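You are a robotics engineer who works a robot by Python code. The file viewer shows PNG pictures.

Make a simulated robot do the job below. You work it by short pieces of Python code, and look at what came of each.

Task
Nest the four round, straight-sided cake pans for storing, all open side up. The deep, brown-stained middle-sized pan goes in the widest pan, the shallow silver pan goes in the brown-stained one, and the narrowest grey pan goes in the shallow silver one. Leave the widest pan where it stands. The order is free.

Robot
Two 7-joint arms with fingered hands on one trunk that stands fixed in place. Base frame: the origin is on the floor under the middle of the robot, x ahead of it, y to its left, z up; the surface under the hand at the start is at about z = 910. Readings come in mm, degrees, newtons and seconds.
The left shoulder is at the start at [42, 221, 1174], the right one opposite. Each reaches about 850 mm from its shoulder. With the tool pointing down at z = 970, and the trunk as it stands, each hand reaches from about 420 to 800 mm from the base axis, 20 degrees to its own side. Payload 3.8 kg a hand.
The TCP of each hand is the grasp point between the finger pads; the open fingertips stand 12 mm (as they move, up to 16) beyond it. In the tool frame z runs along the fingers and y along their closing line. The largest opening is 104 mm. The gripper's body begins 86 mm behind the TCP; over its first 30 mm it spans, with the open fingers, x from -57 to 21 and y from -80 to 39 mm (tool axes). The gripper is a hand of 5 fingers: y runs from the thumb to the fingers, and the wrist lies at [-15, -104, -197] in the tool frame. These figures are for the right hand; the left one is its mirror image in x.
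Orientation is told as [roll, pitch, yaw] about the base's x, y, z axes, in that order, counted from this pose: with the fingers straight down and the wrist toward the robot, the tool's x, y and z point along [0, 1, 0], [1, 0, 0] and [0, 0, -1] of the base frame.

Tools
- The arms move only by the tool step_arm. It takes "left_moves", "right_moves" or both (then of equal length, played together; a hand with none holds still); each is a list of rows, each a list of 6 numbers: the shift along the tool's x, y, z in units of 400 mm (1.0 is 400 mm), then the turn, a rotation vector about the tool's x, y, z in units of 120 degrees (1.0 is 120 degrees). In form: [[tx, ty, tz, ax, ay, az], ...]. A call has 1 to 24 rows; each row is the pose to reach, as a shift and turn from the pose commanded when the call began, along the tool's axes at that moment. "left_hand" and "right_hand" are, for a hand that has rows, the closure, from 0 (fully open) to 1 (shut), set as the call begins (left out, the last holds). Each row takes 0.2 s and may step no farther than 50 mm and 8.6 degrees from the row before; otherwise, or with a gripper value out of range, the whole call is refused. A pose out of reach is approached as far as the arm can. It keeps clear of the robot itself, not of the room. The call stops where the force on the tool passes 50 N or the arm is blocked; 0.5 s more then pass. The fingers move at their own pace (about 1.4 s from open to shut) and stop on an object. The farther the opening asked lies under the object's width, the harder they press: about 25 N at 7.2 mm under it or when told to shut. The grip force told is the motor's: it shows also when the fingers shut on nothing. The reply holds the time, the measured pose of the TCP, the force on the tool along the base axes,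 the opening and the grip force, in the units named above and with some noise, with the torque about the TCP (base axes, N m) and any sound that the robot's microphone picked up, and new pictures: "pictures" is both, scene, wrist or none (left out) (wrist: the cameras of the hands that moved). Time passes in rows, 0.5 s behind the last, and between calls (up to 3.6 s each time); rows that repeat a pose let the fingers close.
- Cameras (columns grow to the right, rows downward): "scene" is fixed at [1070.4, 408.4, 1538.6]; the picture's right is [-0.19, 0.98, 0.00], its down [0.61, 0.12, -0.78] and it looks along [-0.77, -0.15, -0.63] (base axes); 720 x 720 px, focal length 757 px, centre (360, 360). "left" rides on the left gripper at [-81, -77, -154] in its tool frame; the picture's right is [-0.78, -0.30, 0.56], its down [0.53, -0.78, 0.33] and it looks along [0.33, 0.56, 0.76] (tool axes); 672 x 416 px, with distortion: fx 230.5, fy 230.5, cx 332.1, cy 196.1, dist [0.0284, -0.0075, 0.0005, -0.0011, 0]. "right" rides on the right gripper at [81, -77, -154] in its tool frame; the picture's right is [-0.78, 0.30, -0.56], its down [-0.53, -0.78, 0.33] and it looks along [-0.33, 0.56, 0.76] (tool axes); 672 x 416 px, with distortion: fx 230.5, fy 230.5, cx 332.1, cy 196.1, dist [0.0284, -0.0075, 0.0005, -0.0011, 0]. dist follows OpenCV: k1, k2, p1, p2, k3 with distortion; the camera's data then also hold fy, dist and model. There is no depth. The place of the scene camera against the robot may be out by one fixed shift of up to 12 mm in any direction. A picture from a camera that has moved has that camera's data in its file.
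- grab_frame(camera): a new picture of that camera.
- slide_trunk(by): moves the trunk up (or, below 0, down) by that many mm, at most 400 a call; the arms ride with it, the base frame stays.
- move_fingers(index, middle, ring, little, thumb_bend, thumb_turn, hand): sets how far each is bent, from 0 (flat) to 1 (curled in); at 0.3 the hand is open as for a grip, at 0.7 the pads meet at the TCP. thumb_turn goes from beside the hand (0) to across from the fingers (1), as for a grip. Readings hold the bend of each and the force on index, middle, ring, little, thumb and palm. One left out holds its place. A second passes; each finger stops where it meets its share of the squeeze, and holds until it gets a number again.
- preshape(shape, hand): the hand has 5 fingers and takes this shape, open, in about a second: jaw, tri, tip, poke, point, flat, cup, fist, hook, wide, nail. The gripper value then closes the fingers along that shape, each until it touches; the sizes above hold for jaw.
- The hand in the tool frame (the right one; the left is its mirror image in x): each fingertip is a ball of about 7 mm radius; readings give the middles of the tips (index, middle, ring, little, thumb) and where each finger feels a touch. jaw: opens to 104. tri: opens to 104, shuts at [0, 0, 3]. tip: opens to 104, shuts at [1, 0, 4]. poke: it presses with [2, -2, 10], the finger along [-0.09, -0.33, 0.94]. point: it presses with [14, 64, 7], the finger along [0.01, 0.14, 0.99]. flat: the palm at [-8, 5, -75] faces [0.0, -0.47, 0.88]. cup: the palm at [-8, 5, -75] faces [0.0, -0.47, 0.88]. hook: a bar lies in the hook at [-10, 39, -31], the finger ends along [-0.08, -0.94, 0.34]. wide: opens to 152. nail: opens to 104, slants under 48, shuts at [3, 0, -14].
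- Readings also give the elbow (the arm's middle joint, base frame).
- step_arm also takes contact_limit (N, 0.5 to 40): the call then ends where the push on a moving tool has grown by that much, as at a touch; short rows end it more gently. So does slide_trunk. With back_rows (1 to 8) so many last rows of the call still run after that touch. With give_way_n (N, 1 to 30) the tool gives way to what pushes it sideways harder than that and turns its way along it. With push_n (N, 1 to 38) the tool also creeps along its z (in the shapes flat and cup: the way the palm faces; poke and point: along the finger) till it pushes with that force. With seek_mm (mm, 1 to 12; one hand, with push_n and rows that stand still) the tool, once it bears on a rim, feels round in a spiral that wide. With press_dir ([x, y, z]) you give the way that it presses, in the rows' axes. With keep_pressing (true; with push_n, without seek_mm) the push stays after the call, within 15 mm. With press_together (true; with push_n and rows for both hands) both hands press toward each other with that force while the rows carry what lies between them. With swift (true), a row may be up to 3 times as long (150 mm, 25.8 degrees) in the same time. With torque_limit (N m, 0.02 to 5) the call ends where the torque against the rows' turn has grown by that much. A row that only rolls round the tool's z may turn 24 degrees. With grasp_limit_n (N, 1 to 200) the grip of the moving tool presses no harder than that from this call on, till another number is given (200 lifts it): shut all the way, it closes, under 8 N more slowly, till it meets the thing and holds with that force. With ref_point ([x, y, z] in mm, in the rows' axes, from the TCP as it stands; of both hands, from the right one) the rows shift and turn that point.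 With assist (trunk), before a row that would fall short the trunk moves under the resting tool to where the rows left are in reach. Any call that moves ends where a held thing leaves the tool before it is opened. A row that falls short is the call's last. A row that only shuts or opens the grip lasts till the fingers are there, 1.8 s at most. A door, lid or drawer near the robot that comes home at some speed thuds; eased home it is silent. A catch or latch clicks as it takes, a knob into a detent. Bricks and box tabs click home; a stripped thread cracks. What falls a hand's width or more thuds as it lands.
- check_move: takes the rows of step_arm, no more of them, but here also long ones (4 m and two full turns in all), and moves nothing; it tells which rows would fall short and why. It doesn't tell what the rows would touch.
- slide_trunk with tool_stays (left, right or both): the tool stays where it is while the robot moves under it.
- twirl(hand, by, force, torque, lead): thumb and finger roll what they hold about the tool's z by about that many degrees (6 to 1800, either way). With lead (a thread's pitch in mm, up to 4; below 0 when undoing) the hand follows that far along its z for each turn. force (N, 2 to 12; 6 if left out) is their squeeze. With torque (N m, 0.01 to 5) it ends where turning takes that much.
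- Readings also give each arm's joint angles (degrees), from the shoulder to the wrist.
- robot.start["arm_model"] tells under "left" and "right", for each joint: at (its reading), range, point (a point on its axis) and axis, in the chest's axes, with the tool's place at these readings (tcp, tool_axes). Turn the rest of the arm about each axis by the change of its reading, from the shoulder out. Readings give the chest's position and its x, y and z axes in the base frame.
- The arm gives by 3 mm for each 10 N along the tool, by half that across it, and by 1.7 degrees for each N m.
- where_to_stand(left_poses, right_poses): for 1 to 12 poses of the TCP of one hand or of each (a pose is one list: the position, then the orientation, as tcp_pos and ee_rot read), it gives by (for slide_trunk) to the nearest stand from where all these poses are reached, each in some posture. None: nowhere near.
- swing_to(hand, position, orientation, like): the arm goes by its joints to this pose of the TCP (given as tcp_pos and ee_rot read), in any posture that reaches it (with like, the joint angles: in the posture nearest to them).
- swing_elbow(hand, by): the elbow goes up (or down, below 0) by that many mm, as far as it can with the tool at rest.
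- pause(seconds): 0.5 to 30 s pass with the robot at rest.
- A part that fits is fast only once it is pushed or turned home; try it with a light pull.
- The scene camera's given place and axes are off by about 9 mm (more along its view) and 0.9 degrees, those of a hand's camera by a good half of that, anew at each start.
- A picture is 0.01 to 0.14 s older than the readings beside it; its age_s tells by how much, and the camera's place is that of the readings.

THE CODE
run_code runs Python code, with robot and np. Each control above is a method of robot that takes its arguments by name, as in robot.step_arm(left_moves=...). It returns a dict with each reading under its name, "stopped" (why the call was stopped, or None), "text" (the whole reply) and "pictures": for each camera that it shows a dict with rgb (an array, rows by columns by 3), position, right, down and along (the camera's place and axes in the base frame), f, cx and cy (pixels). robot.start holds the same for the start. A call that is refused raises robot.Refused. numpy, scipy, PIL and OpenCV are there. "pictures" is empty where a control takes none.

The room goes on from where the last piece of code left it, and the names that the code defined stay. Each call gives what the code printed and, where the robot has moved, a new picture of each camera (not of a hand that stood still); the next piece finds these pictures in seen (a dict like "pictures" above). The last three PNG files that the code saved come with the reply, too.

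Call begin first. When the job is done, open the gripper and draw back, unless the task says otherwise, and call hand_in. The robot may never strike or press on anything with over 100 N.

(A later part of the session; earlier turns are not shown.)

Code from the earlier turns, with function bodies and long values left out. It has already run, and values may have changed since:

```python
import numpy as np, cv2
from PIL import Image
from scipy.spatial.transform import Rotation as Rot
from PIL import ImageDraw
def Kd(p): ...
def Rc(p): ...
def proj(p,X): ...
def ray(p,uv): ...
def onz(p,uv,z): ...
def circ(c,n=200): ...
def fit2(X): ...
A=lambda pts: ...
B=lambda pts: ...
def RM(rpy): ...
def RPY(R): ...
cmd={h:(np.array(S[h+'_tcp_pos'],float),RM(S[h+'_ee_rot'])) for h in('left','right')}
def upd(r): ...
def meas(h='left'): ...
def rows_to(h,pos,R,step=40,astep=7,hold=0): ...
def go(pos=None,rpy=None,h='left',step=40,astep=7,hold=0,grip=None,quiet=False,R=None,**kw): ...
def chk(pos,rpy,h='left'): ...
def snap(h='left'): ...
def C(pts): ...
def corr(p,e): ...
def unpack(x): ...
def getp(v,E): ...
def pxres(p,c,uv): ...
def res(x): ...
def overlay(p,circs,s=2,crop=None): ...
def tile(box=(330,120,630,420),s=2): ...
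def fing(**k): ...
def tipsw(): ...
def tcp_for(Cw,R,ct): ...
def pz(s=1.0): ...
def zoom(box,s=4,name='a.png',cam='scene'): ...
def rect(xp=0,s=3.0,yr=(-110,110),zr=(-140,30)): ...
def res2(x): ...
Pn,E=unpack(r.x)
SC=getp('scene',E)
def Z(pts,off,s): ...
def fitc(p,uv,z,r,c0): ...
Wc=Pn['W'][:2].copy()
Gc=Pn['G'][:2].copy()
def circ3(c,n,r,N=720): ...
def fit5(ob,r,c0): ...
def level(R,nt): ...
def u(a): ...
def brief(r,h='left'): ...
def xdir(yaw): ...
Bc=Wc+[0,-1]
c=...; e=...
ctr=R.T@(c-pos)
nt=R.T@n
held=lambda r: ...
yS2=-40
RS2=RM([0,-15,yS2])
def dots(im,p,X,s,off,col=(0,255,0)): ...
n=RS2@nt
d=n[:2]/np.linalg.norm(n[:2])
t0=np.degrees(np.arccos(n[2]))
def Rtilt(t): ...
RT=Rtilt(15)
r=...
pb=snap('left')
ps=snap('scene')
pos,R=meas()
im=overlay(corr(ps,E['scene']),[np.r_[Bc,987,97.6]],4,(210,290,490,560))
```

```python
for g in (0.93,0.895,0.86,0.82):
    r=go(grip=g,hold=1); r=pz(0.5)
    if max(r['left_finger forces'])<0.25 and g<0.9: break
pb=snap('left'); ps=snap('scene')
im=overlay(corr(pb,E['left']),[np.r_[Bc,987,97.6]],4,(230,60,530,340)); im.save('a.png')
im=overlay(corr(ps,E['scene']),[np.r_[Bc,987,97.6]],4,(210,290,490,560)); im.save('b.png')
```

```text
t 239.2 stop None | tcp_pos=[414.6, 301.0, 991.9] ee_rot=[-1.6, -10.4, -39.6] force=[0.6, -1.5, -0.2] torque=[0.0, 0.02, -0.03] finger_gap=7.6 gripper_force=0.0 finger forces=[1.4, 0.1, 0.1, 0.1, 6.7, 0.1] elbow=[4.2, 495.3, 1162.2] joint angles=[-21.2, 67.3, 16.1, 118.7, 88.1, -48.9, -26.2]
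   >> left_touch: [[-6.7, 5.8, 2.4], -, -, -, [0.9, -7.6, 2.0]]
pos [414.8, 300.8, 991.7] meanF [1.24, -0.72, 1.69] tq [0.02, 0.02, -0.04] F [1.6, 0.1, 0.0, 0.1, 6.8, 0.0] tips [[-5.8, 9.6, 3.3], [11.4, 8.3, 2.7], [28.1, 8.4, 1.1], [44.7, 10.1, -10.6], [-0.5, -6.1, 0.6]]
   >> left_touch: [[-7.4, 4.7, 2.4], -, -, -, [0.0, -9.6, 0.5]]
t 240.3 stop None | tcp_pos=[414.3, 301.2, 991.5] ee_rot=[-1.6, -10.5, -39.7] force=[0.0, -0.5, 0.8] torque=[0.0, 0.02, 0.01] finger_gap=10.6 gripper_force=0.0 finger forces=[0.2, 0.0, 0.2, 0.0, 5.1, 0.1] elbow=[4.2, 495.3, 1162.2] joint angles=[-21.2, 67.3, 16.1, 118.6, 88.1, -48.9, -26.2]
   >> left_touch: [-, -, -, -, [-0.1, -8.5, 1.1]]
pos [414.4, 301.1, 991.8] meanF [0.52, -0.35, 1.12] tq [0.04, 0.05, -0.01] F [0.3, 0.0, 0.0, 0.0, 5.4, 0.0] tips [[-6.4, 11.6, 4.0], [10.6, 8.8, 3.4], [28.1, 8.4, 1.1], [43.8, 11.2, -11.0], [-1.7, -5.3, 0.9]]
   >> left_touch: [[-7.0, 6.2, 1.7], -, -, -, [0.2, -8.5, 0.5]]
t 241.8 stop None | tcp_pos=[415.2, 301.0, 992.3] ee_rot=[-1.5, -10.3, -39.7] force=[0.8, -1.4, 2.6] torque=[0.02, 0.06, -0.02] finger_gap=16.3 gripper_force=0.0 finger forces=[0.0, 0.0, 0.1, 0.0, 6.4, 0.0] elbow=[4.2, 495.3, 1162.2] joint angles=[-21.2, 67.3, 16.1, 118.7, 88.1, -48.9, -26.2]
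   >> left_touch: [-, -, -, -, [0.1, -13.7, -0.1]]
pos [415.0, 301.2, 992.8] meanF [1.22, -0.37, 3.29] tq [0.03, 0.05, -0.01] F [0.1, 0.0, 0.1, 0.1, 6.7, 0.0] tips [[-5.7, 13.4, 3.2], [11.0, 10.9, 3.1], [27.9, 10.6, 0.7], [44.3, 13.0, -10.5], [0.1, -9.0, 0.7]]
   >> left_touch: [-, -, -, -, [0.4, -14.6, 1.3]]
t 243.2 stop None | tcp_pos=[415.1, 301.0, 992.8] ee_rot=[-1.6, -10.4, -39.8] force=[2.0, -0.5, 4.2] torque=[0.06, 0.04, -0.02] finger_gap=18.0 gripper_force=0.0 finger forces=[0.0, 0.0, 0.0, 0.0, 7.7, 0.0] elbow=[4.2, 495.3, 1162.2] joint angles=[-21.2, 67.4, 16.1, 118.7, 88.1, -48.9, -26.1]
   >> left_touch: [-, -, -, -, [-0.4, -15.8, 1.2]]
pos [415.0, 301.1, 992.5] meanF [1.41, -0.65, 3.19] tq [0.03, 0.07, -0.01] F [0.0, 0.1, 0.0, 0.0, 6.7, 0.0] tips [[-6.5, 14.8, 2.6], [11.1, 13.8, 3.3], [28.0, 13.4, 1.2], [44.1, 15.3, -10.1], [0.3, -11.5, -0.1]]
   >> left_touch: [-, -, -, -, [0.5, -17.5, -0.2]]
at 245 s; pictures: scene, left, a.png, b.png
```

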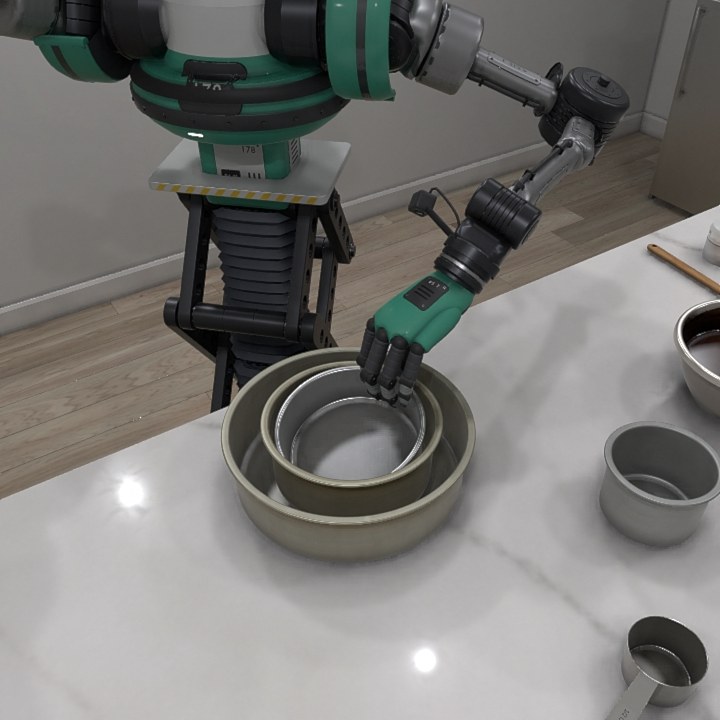

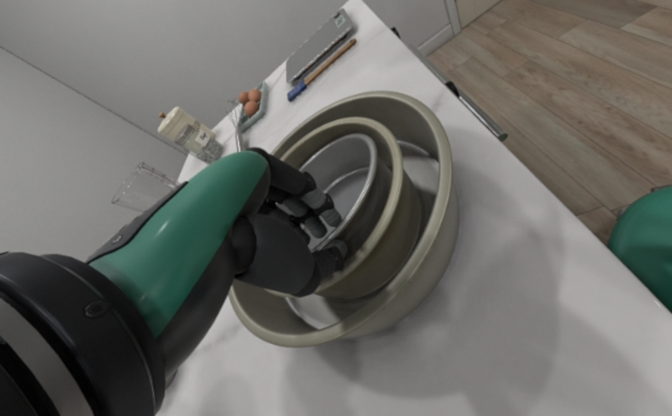

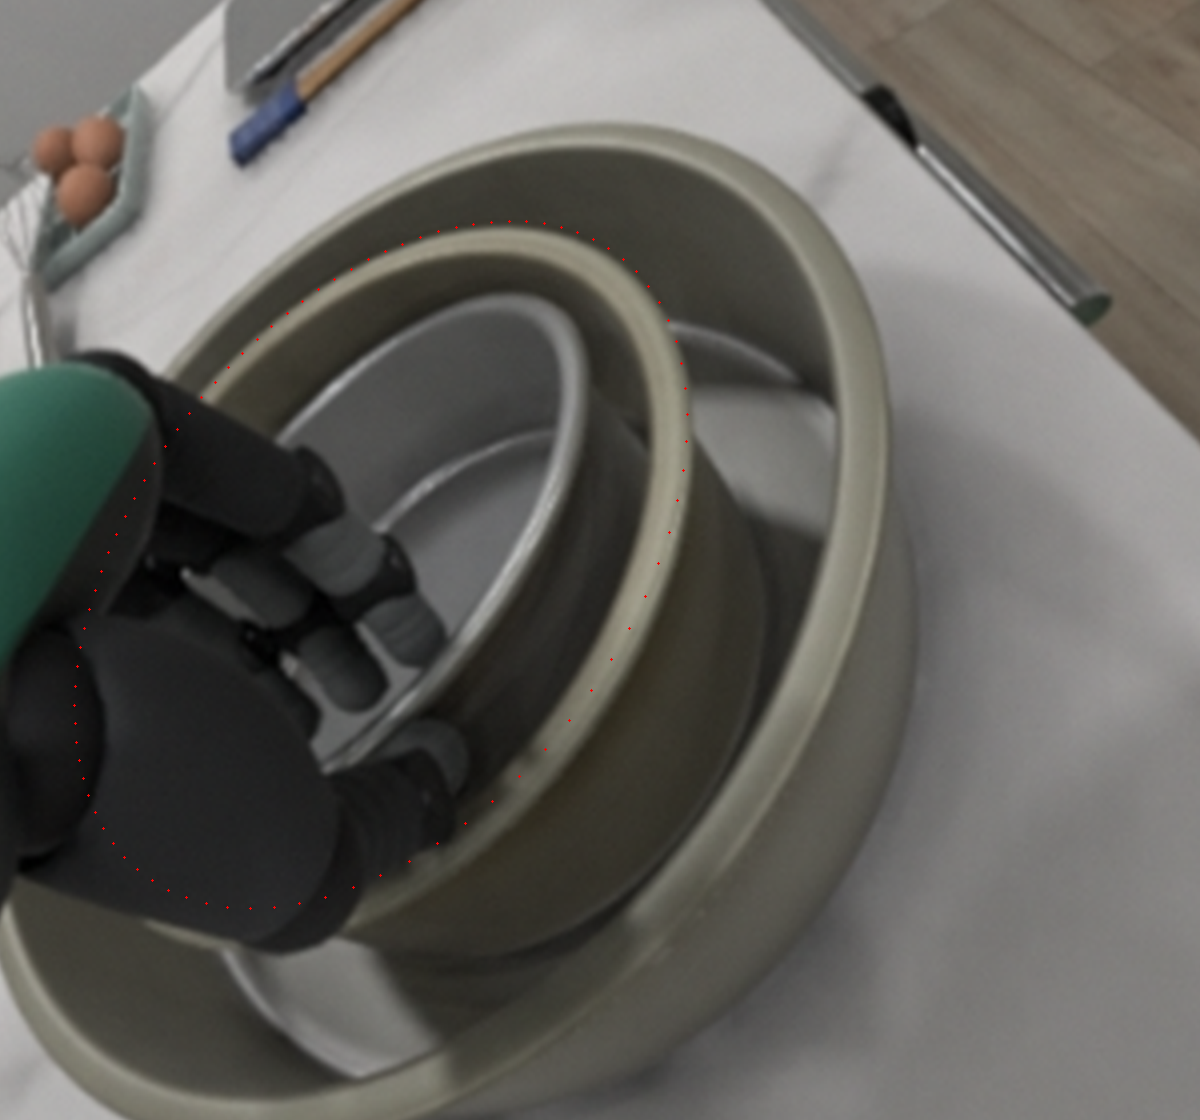

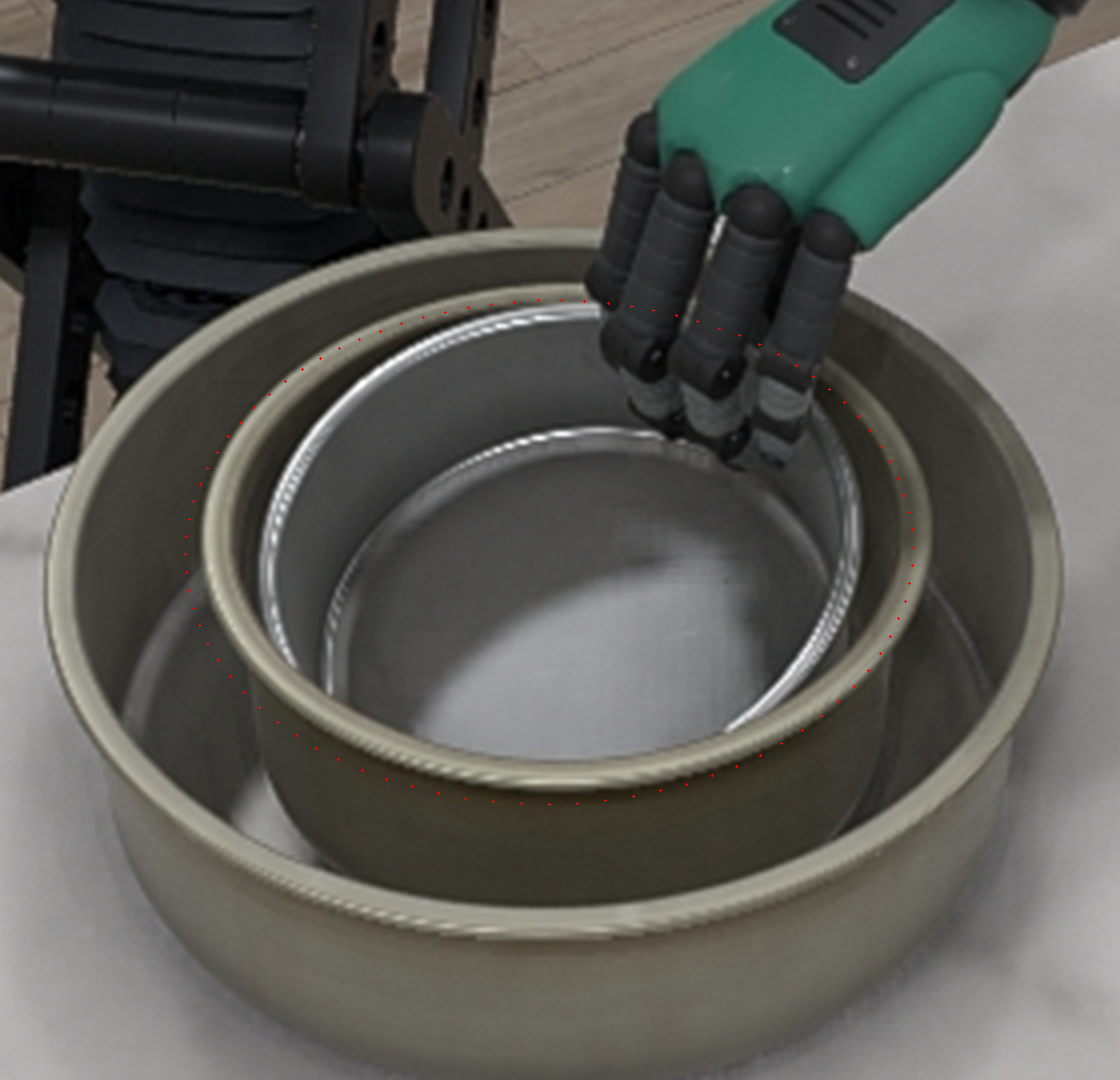

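```python
p0=meas()[0]; back=-u(-30)
for k in (4,8,13,20):
    r=go(p0+np.r_[back*0.45*k,k],step=1.2,contact_limit=8); r=pz(0.5)
    if max(r['left_finger forces'])<0.2: break
pb=snap('left'); ps=snap('scene')
im=overlay(corr(pb,E['left']),[np.r_[Bc,987,97.6]],4,(230,60,530,340)); im.save('a.png')
im=overlay(corr(ps,E['scene']),[np.r_[Bc,987,97.6],Pn['W']],4,(210,290,490,560)); im.save('b.png')
```

```text
t 246.2 stop None | tcp_pos=[411.7, 303.5, 996.0] ee_rot=[-1.6, -10.4, -39.6] force=[0.8, -0.4, -1.7] torque=[-0.02, -0.01, 0.0] finger_gap=19.1 gripper_force=0.0 finger forces=[0.0, 0.0, 0.1, 0.1, 1.8, 0.1] elbow=[0.9, 492.3, 1159.8] joint angles=[-22.9, 66.3, 18.7, 119.3, 88.3, -50.2, -26.6]
   >> left_touch: [-, -, -, -, [-3.1, -14.8, 1.8]]
pos [411.8, 303.5, 996.2] meanF [0.47, -0.22, -0.68] tq [-0.02, 0.02, -0.03] F [0.0, 0.0, 0.0, 0.0, 1.4, 0.0] tips [[-6.5, 14.8, 2.6], [11.1, 13.8, 3.3], [28.0, 13.4, 1.2], [44.1, 15.3, -10.1], [0.0, -10.9, 0.6]]
   >> left_touch: [-, -, -, -, [-1.5, -14.3, 0.8]]
t 248.0 stop None | tcp_pos=[411.4, 304.8, 998.7] ee_rot=[-1.6, -10.5, -39.6] force=[-0.5, 0.5, -0.8] torque=[-0.02, 0.01, -0.02] finger_gap=17.5 gripper_force=0.1 finger forces=[0.0, 0.0, 0.0, 0.0, 0.8, 0.1] elbow=[-1.1, 492.3, 1161.5] joint angles=[-23.2, 66.2, 19.6, 119.5, 88.5, -50.7, -26.5]
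   >> left_touch: [-, -, -, -, [-0.1, -5.1, -2.2]]
pos [411.4, 304.8, 998.6] meanF [-0.39, 0.16, -0.41] tq [-0.02, 0.03, 0.0] F [0.0, 0.0, 0.1, 0.0, 0.6, 0.0] tips [[-6.5, 14.8, 2.6], [11.1, 13.8, 3.3], [28.0, 13.4, 1.2], [44.1, 15.3, -10.1], [-0.6, -9.8, 0.5]]
   >> left_touch: [-, -, -, -, [0.1, -5.2, -3.2]]
t 250.0 stop None | tcp_pos=[407.6, 305.8, 1004.3] ee_rot=[-1.6, -10.5, -39.6] force=[0.1, -0.2, 0.8] torque=[0.01, 0.01, -0.01] finger_gap=17.3 gripper_force=0.2 finger forces=[0.0, 0.0, 0.1, 0.1, 0.1, 0.0] elbow=[-3.0, 490.0, 1160.1] joint angles=[-24.1, 65.6, 21.5, 120.3, 88.5, -51.8, -26.4]
pos [407.9, 305.6, 1004.6] meanF [0.27, -0.75, 0.42] tq [-0.03, 0.03, -0.03] F [0.1, 0.0, 0.0, 0.0, 1.0, 0.0] tips [[-6.1, 16.6, 3.9], [10.7, 16.0, 4.0], [28.3, 17.9, 0.7], [42.5, 17.8, -12.1], [-0.2, -14.8, 1.3]]
   >> left_touch: [-, -, -, -, [-2.3, -17.7, 12.0]]
t 252.4 stop None | tcp_pos=[404.2, 307.2, 1011.1] ee_rot=[-1.6, -10.5, -39.6] force=[0.1, 1.0, 0.4] torque=[0.0, -0.04, 0.0] finger_gap=17.5 gripper_force=0.2 finger forces=[0.0, 0.1, 0.0, 0.0, 0.0, 0.1] elbow=[-8.8, 492.9, 1161.1] joint angles=[-25.0, 64.9, 23.8, 121.1, 88.8, -53.4, -26.2]
pos [404.4, 307.3, 1011.1] meanF [0.22, 0.12, 0.22] tq [0.01, -0.03, 0.03] F [0.0, 0.0, 0.0, 0.0, 0.0, 0.0] tips [[-6.1, 16.6, 3.9], [10.7, 16.0, 4.0], [27.0, 15.9, 0.0], [42.5, 17.8, -12.1], [0.9, -17.9, 2.5]]
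at 254 s; pictures: scene, left, a.png, b.png
```

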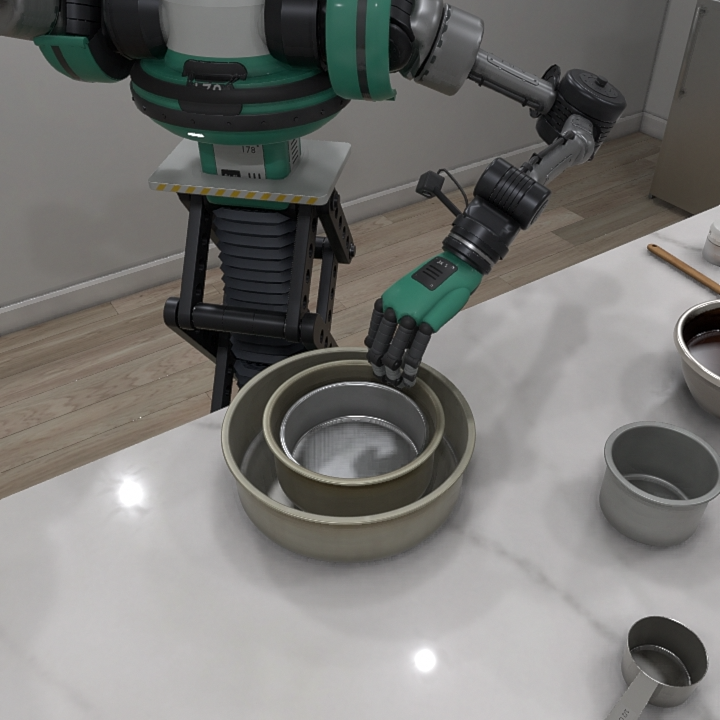

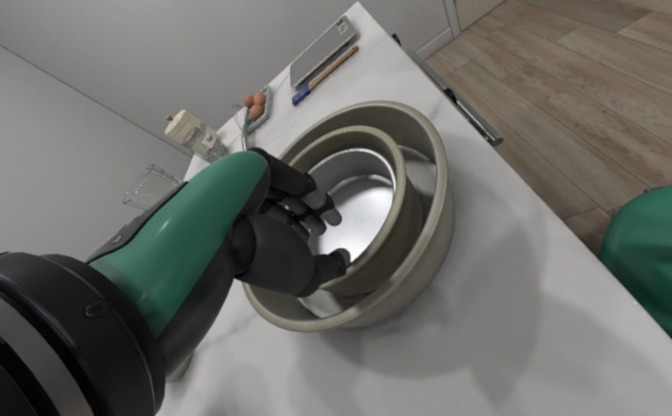

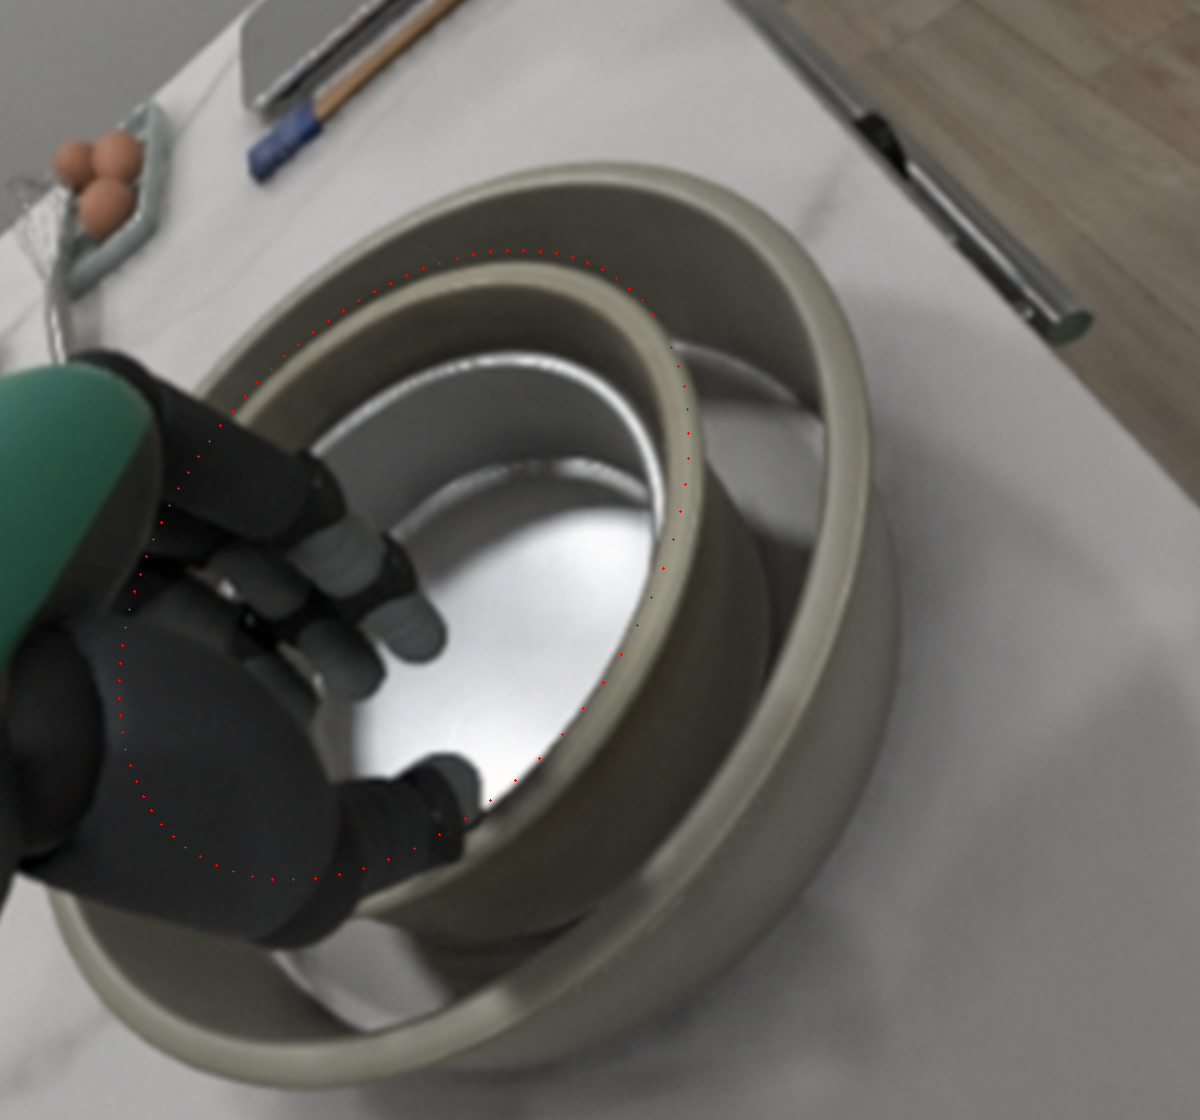

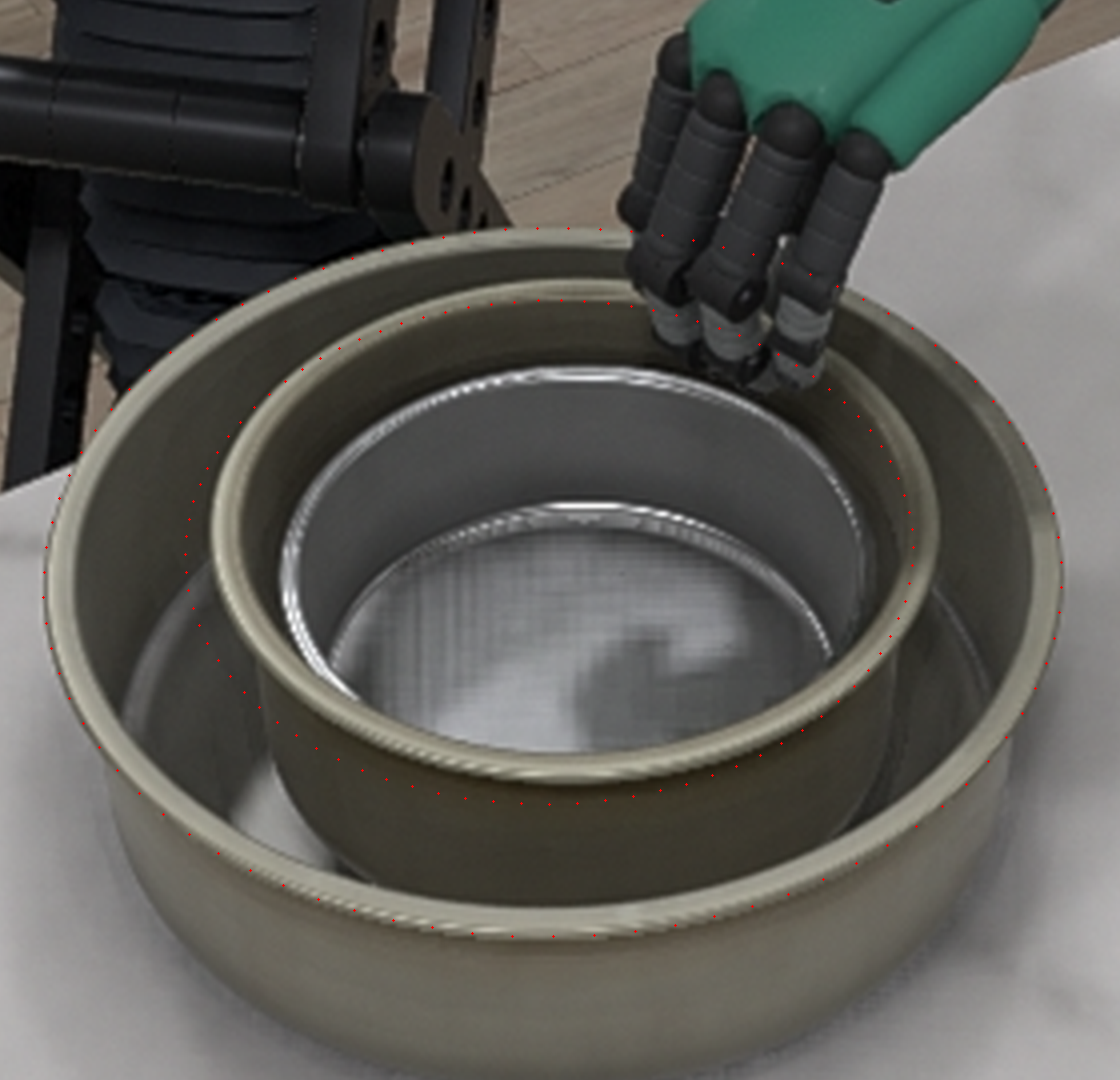

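```python
go(cmd['left'][0]+[0,0,50],step=20)
go([490,320,1080],[0,0,-25],grip=0.0)
pb=snap('left'); ps=snap('scene')
uv=Z([(209,520),(575,277),(940,525),(570,785),(330,675),(830,680),(340,330)],[210,290],4)
Bc,e=fitc(SC,uv,987.5,97.6,Wc); print(Bc,e,Bc-Wc)
uvS=Z([(279,590),(580,365),(310,490),(420,395),(760,405),(862,540),(310,665)],[210,290],4)
print(fit5([(SC,uvS)],82.5,[*Bc,963]),fitc(SC,uvS,964,82.5,Bc))
Sc,e=fitc(SC,uvS,964,82.5,Bc)
im=overlay(corr(pb,E['left']),[np.r_[Bc,987.5,97.6],Pn['W'],np.r_[Sc,964,82.5]],3,(260,40,660,416)); im.save('a.png')
```

```text
t 255.0 stop None | tcp_pos=[405.1, 306.5, 1060.7] ee_rot=[-1.6, -10.4, -39.8] force=[0.3, 0.7, 0.0] torque=[0.0, 0.0, 0.0] finger_gap=17.5 gripper_force=0.0 finger forces=[0.0, 0.0, 0.1, 0.0, 0.0, 0.0] elbow=[-1.0, 496.2, 1168.1] joint angles=[-22.8, 66.7, 29.4, 122.9, 91.5, -59.2, -22.1]
t 256.1 stop None | tcp_pos=[488.7, 321.9, 1076.5] ee_rot=[0.0, 0.1, -25.3] force=[-0.7, 0.3, -0.3] torque=[0.0, 0.03, 0.0] finger_gap=94.2 gripper_force=0.0 finger forces=[0.1, 0.0, 0.1, 0.0, 0.0, 0.0] elbow=[102.2, 491.7, 1355.4] joint angles=[-28.6, 110.4, 21.4, 108.4, 103.4, -37.8, 0.6]
[466.26 271.93] 3.0199532813524073 [-13.88   3.6 ]
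(array([452.55, 267.17, 952.42]), array([ 0.01, -0.03,  1.  ]), np.float64(0.41949060704546004)) (array([465.86, 271.38]), np.float64(0.892810847719865))
at 258 s; pictures: scene, left, a.png
```

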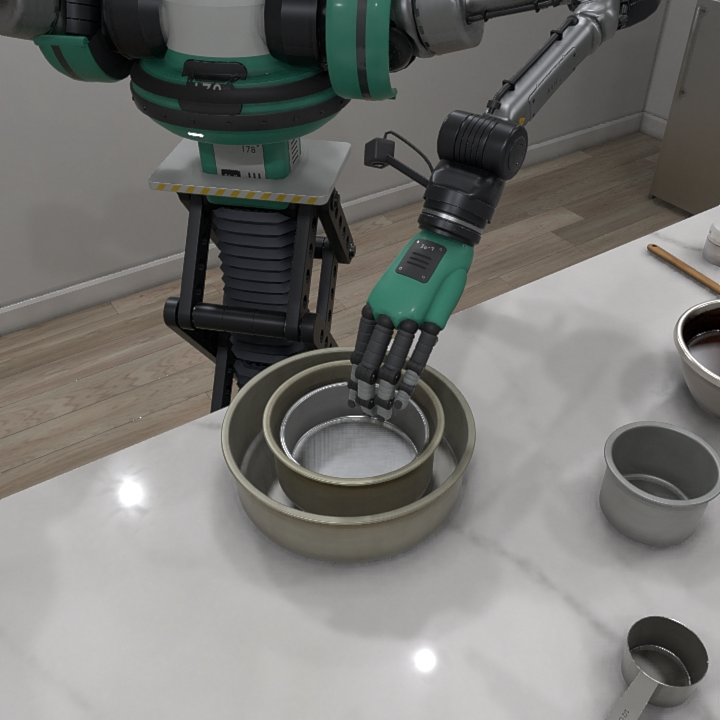

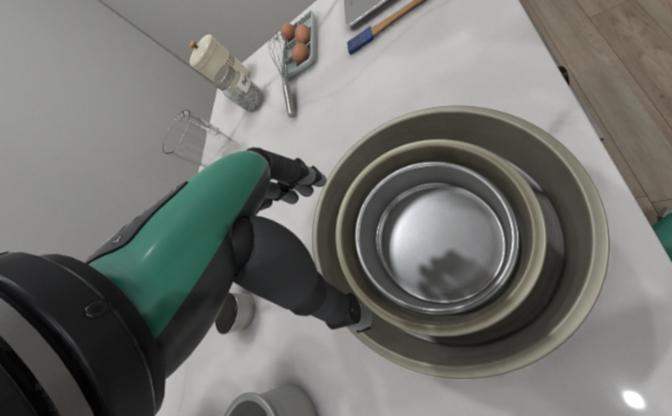

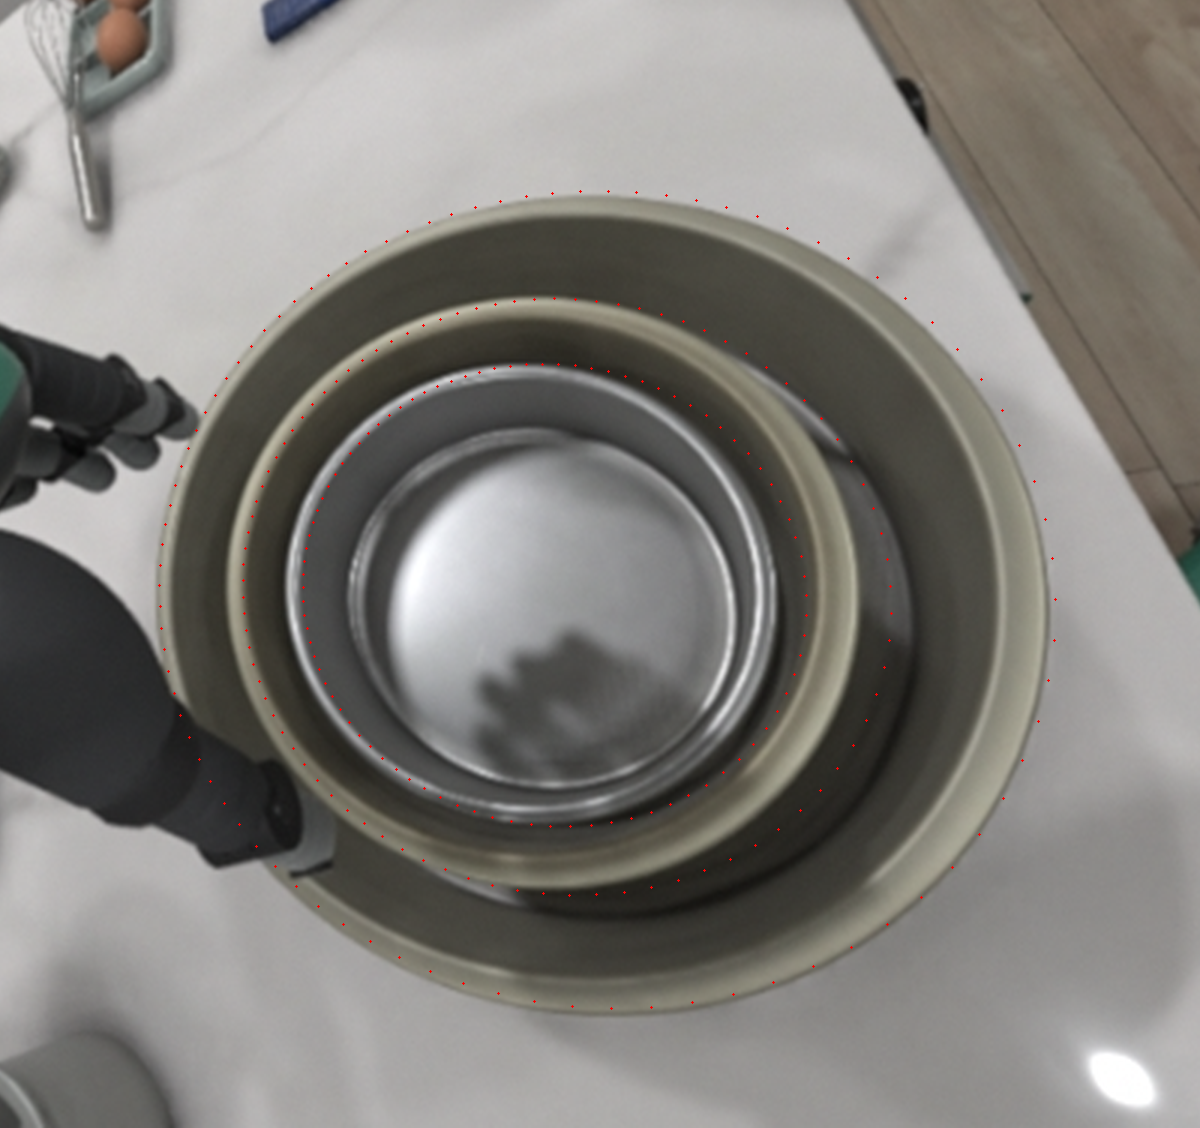

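```python
PL=corr(pb,E['left'])
for k,r_,z,l,s in [('W',136.1,984.5,[(156,595),(590,195),(1050,620),(625,1016)],[(42,585),(555,228),(1064,580),(545,938)]),
  ('B',97.6,987,[(226,590),(540,296),(860,600),(560,889)],[(209,520),(575,277),(940,525),(570,785)]),
  ('S',82.5,964,[(286,585),(525,363),(779,595),(545,822)],[(279,590),(580,365),(866,575)])]:
    c,n,e=fit5([(PL,Z(l,[260,40],3)),(SC,Z(s,[210,290],4))],r_,[475,270,z]); print(k,c,n,round(np.degrees(np.arccos(n[2])),1),round(e,2))
    if k=='B': Bc=c[:2]
    if k=='S': Sc=c[:2]
```

```text
W [480.59 269.19 985.32] [ 0.01 -0.02  1.  ] 1.0 0.68
B [472.31 273.69 990.  ] [ 0.02 -0.01  1.  ] 1.4 0.92
S [471.23 272.41 968.75] [ 0.01 -0.09  1.  ] 5.3 1.17
at 258 s; pictures: none, as the robot has not moved
```

```python
V=[PL]
for pos,rpy in [([440,380,1070],[0,0,-25]),([470,290,1070],[0,0,30])]:
    go(pos,rpy,quiet=True); V.append(corr(snap('left'),E['left']))
go([470,450,1090],[0,-5,10],quiet=True); V.append(corr(snap('left'),E['left']))
fr=[robot.grab_frame(camera='scene')['pictures']['scene']['rgb'].astype(float) for _ in range(3)]
SV=dict(SC); SV['rgb']=np.mean(fr,0).astype(np.uint8); V.append(SV)
from scipy.ndimage import map_coordinates, gaussian_filter
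def ridge(p,c,n,r,w=3.0,N=72):
    g=gaussian_filter(p['rgb'].astype(float).mean(2),0.6); X=circ3(c,n,r,N+1)[:-1]; q=proj(p,X); t=np.roll(q,-1,0)-np.roll(q,1,0); t/=np.linalg.norm(t,axis=1)[:,None]; nn=np.c_[t[:,1],-t[:,0]]
    s=np.linspace(-w,w,25); out=[]
    for Xi,qi,ni in zip(X,q,nn):
        v=p['position']-Xi; Y=Xi+v*(990-Xi[2])/v[2]
        if np.hypot(*(Y[:2]-Bc))>84: continue
        P=qi+s[:,None]*ni; val=map_coordinates(g,[P[:,1],P[:,0]],order=3); k=val.argmax()
        if 2<k<22 and val[k]>max(val[0],val[-1])+10 and val[k]>100: out.append(P[k])
    return np.array(out)
c=np.r_[Sc,965.]; n=np.array([0,0,1.])
for it in range(3):
    ob=[(p,ridge(p,c,n,79.8,4 if it==0 else 3)) for p in V]; ob=[o for o in ob if len(o[1])>3]
    c,n,e=fit5(ob,79.8,c); print([len(o[1]) for o in ob],c,n,np.degrees(np.arccos(n[2])),e)
tl=[]
for p,uv in ob:
    m=proj(p,c)[0]; off=np.array([int(m[0])-125,int(m[1])-110]); im=Image.fromarray(p['rgb']).crop((*off,*(off+[250,220]))).resize((750,660),Image.LANCZOS)
    dots(im,p,circ3(c,n,79.8,50),3,off,(255,0,0)); tl.append(np.array(im))
while len(tl)<6: tl.append(tl[0]*0)
Image.fromarray(np.vstack([np.hstack(tl[:3]),np.hstack(tl[3:6])])).save('a.png')
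```

```text
[55, 48, 39, 44, 39] [471.61 273.45 967.67] [ 0.01 -0.01  1.  ] 0.8916006412021787 0.9952988030877995
[56, 51, 40, 47, 41] [471.79 273.38 967.74] [ 0.01 -0.02  1.  ] 1.0584827281828115 0.9764711160099978
[57, 54, 40, 45, 41] [471.91 273.47 967.75] [ 0.01 -0.01  1.  ] 1.0322753725364255 1.0009807147249987
at 269 s; pictures: scene, left
```

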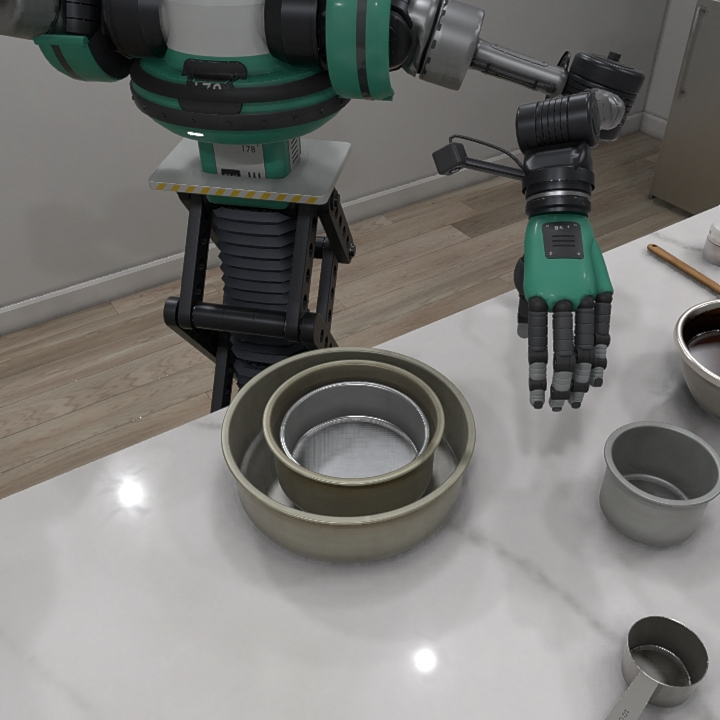

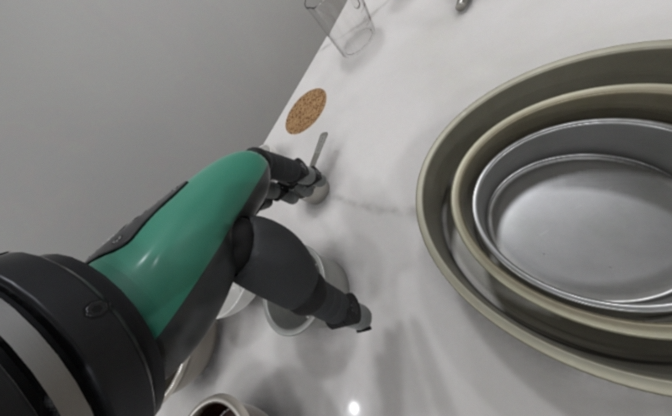

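```python
Sc=c[:2].copy(); dv=Wc-Bc; L=np.linalg.norm(dv); dpush=dv/L; yw=np.degrees(np.arctan2(dv[1],dv[0])); print(dv,L,yw)
st=Bc+6*dpush-10*xdir(yw)
go(np.r_[st,1060],[0,0,yw],quiet=True)
go(np.r_[st,1020],step=20,quiet=True)
r=go(np.r_[st,984],step=6,contact_limit=2.5)
touch=None
if not r['stopped']:
    for k in range(6,22,2):
        r=go(np.r_[st+k*dpush,984],step=2,quiet=True); print(k,r['left_finger forces'],r['left_tcp_pos'])
        if max(r['left_finger forces'])>0.35: touch=k; break
    if touch is not None:
        r=go(np.r_[st+(touch+L-1)*dpush,984],step=2,contact_limit=4)
    go(cmd['left'][0]-np.r_[7*dpush,0],step=7,quiet=True)
    go(cmd['left'][0]+[0,0,90],step=20,quiet=True)
go([440,480,1080],[0,-10,5],quiet=True)
ps=snap('scene'); overlay(corr(ps,E['scene']),[Pn['W'],np.r_[Wc,988.5,97.6]],4,(200,300,520,580)).save('a.png')
```

```text
[ 7.83 -5.37] 9.491997084615834 -34.43174945653073
t 276.6 stop None | tcp_pos=[470.6, 262.4, 983.6] ee_rot=[0.2, 0.0, -34.4] force=[0.0, 0.8, 0.9] torque=[0.01, 0.0, 0.01] finger_gap=96.0 gripper_force=0.0 finger forces=[0.0, 0.0, 0.1, 0.1, 0.0, 0.1] elbow=[148.5, 472.5, 1352.3] joint angles=[-45.5, 118.6, 22.5, 111.1, 97.7, -20.4, 2.3]
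6 [0.1, 0.0, 0.0, 0.1, 0.0, 0.0] [475.2, 259.7, 982.7]
8 [0.0, 0.0, 0.0, 0.1, 0.0, 0.0] [476.6, 258.3, 981.9]
10 [0.0, 0.1, 0.0, 0.0, 0.0, 0.1] [478.6, 257.6, 982.2]
12 [0.1, 1.3, 0.0, 0.1, 0.0, 0.0] [479.6, 257.6, 982.1]
t 281.2 stop None | tcp_pos=[486.8, 252.3, 984.0] ee_rot=[0.2, -0.2, -34.6] force=[-1.0, 0.7, 1.8] torque=[-0.05, -0.11, 0.01] finger_gap=95.9 gripper_force=0.1 finger forces=[0.0, 2.4, 0.1, 0.1, 0.0, 0.0] elbow=[167.7, 458.3, 1358.7] joint angles=[-48.9, 122.6, 25.3, 108.5, 99.2, -18.9, 3.5]
   >> left_touch: [-, [10.4, 70.3, -6.4], -, -, -]
at 286 s; pictures: scene, left, a.png
```

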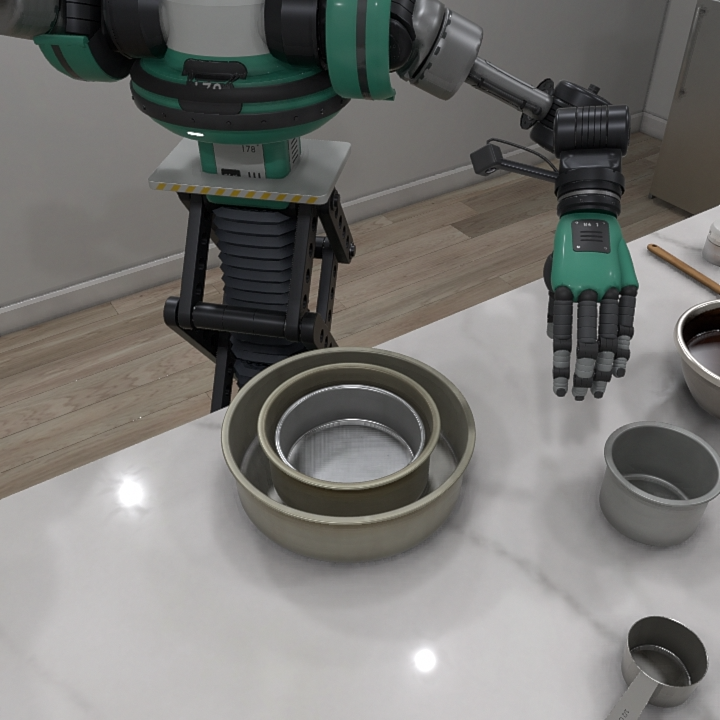

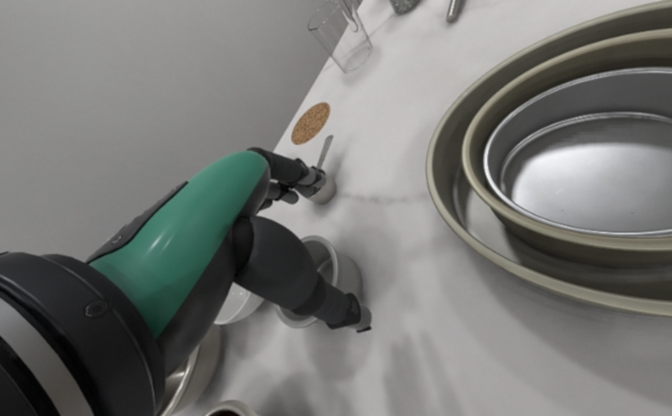

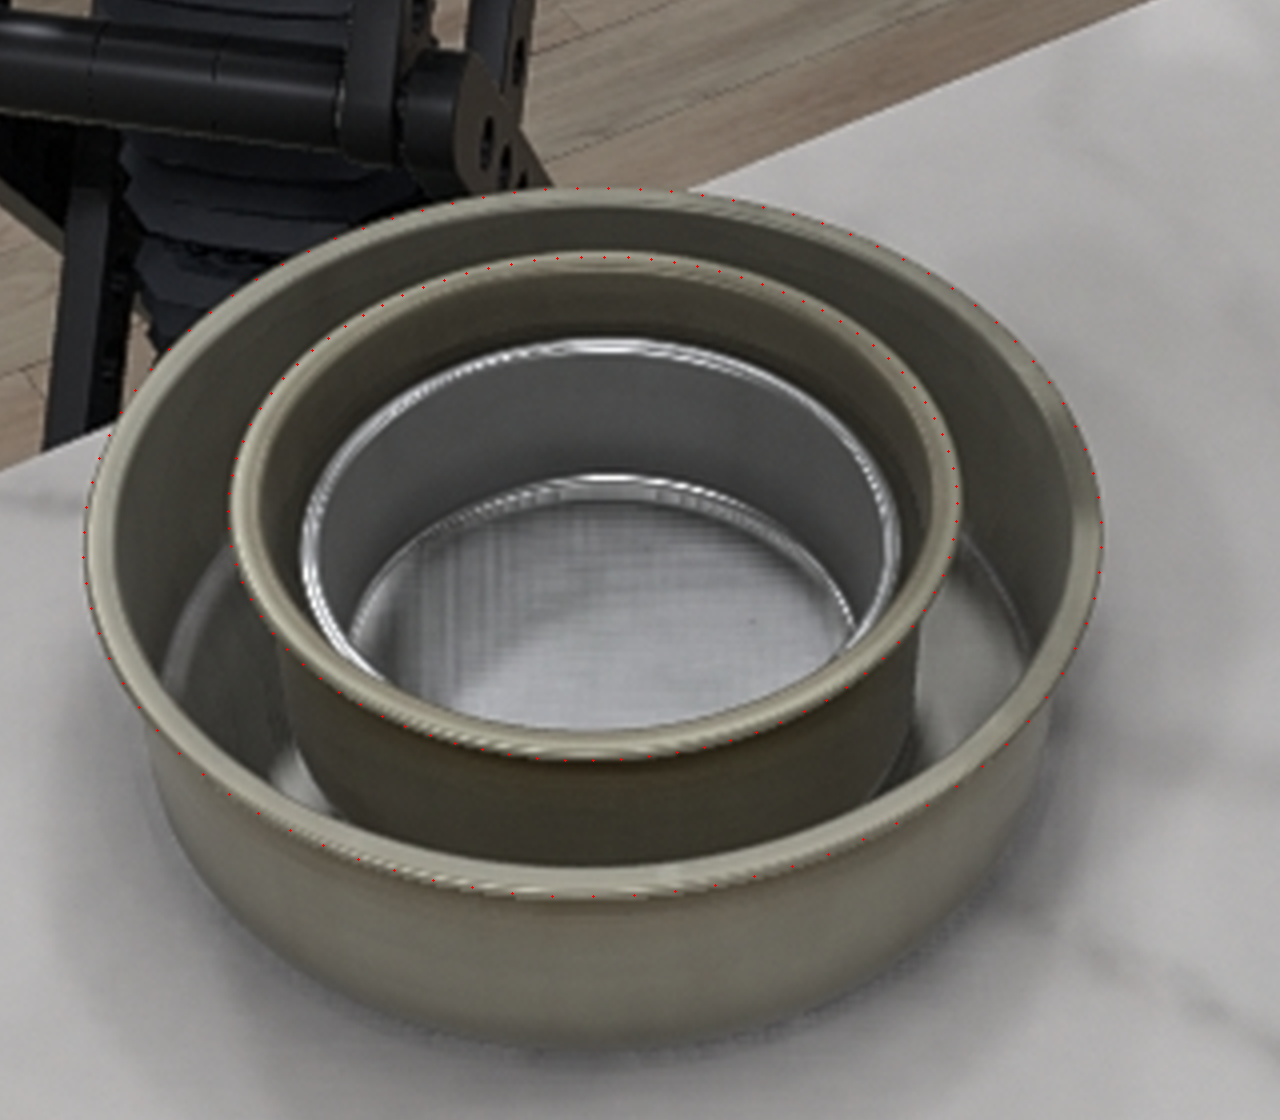

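```python
Bc=Wc+[-.5,.8]; Sc=Bc.copy()
yG=15; rG=[0,-14,yG]; RG=RM(rG)
gG=np.r_[Gc-52*u(yG)-11*xdir(yG),968]
go(gG+[0,0,100],rG,grip=0.62)
go(gG+[0,0,55],step=15)
p=corr(snap('left'),E['left'])
overlay(p,[Pn['G']],4,(230,120,500,380)).save('a.png')
print(tipsw(),np.hypot(*(tipsw()[:,:2]-Gc).T))
```

```text
t 289.5 stop None | tcp_pos=[425.0, 572.7, 1068.0] ee_rot=[0.0, -14.4, 15.0] force=[-0.3, -0.6, -0.1] torque=[0.0, -0.06, 0.0] finger_gap=48.6 gripper_force=0.0 finger forces=[0.0, 0.1, 0.0, 0.0, 0.1, 0.1] elbow=[-25.8, 468.3, 1123.3] joint angles=[-23.0, 54.8, 45.4, 107.1, 57.3, -60.7, 5.9]
t 290.6 stop None | tcp_pos=[424.7, 571.9, 1021.5] ee_rot=[0.1, -14.3, 15.0] force=[0.5, 1.0, 0.0] torque=[0.01, 0.04, -0.01] finger_gap=39.8 gripper_force=0.0 finger forces=[0.0, 0.0, 0.0, 0.0, 0.0, 0.1] elbow=[-32.6, 458.0, 1109.8] joint angles=[-23.7, 51.2, 41.1, 105.8, 54.3, -55.2, 4.6]
[[ 452.56  572.57 1024.49]
 [ 447.95  589.56 1024.3 ]
 [ 444.12  604.57 1029.23]
 [ 438.5   619.61 1040.52]
 [ 399.27  564.91 1012.32]] [29.01 23.75 28.66 40.91 77.82]
at 291 s; pictures: scene, left, a.png
```

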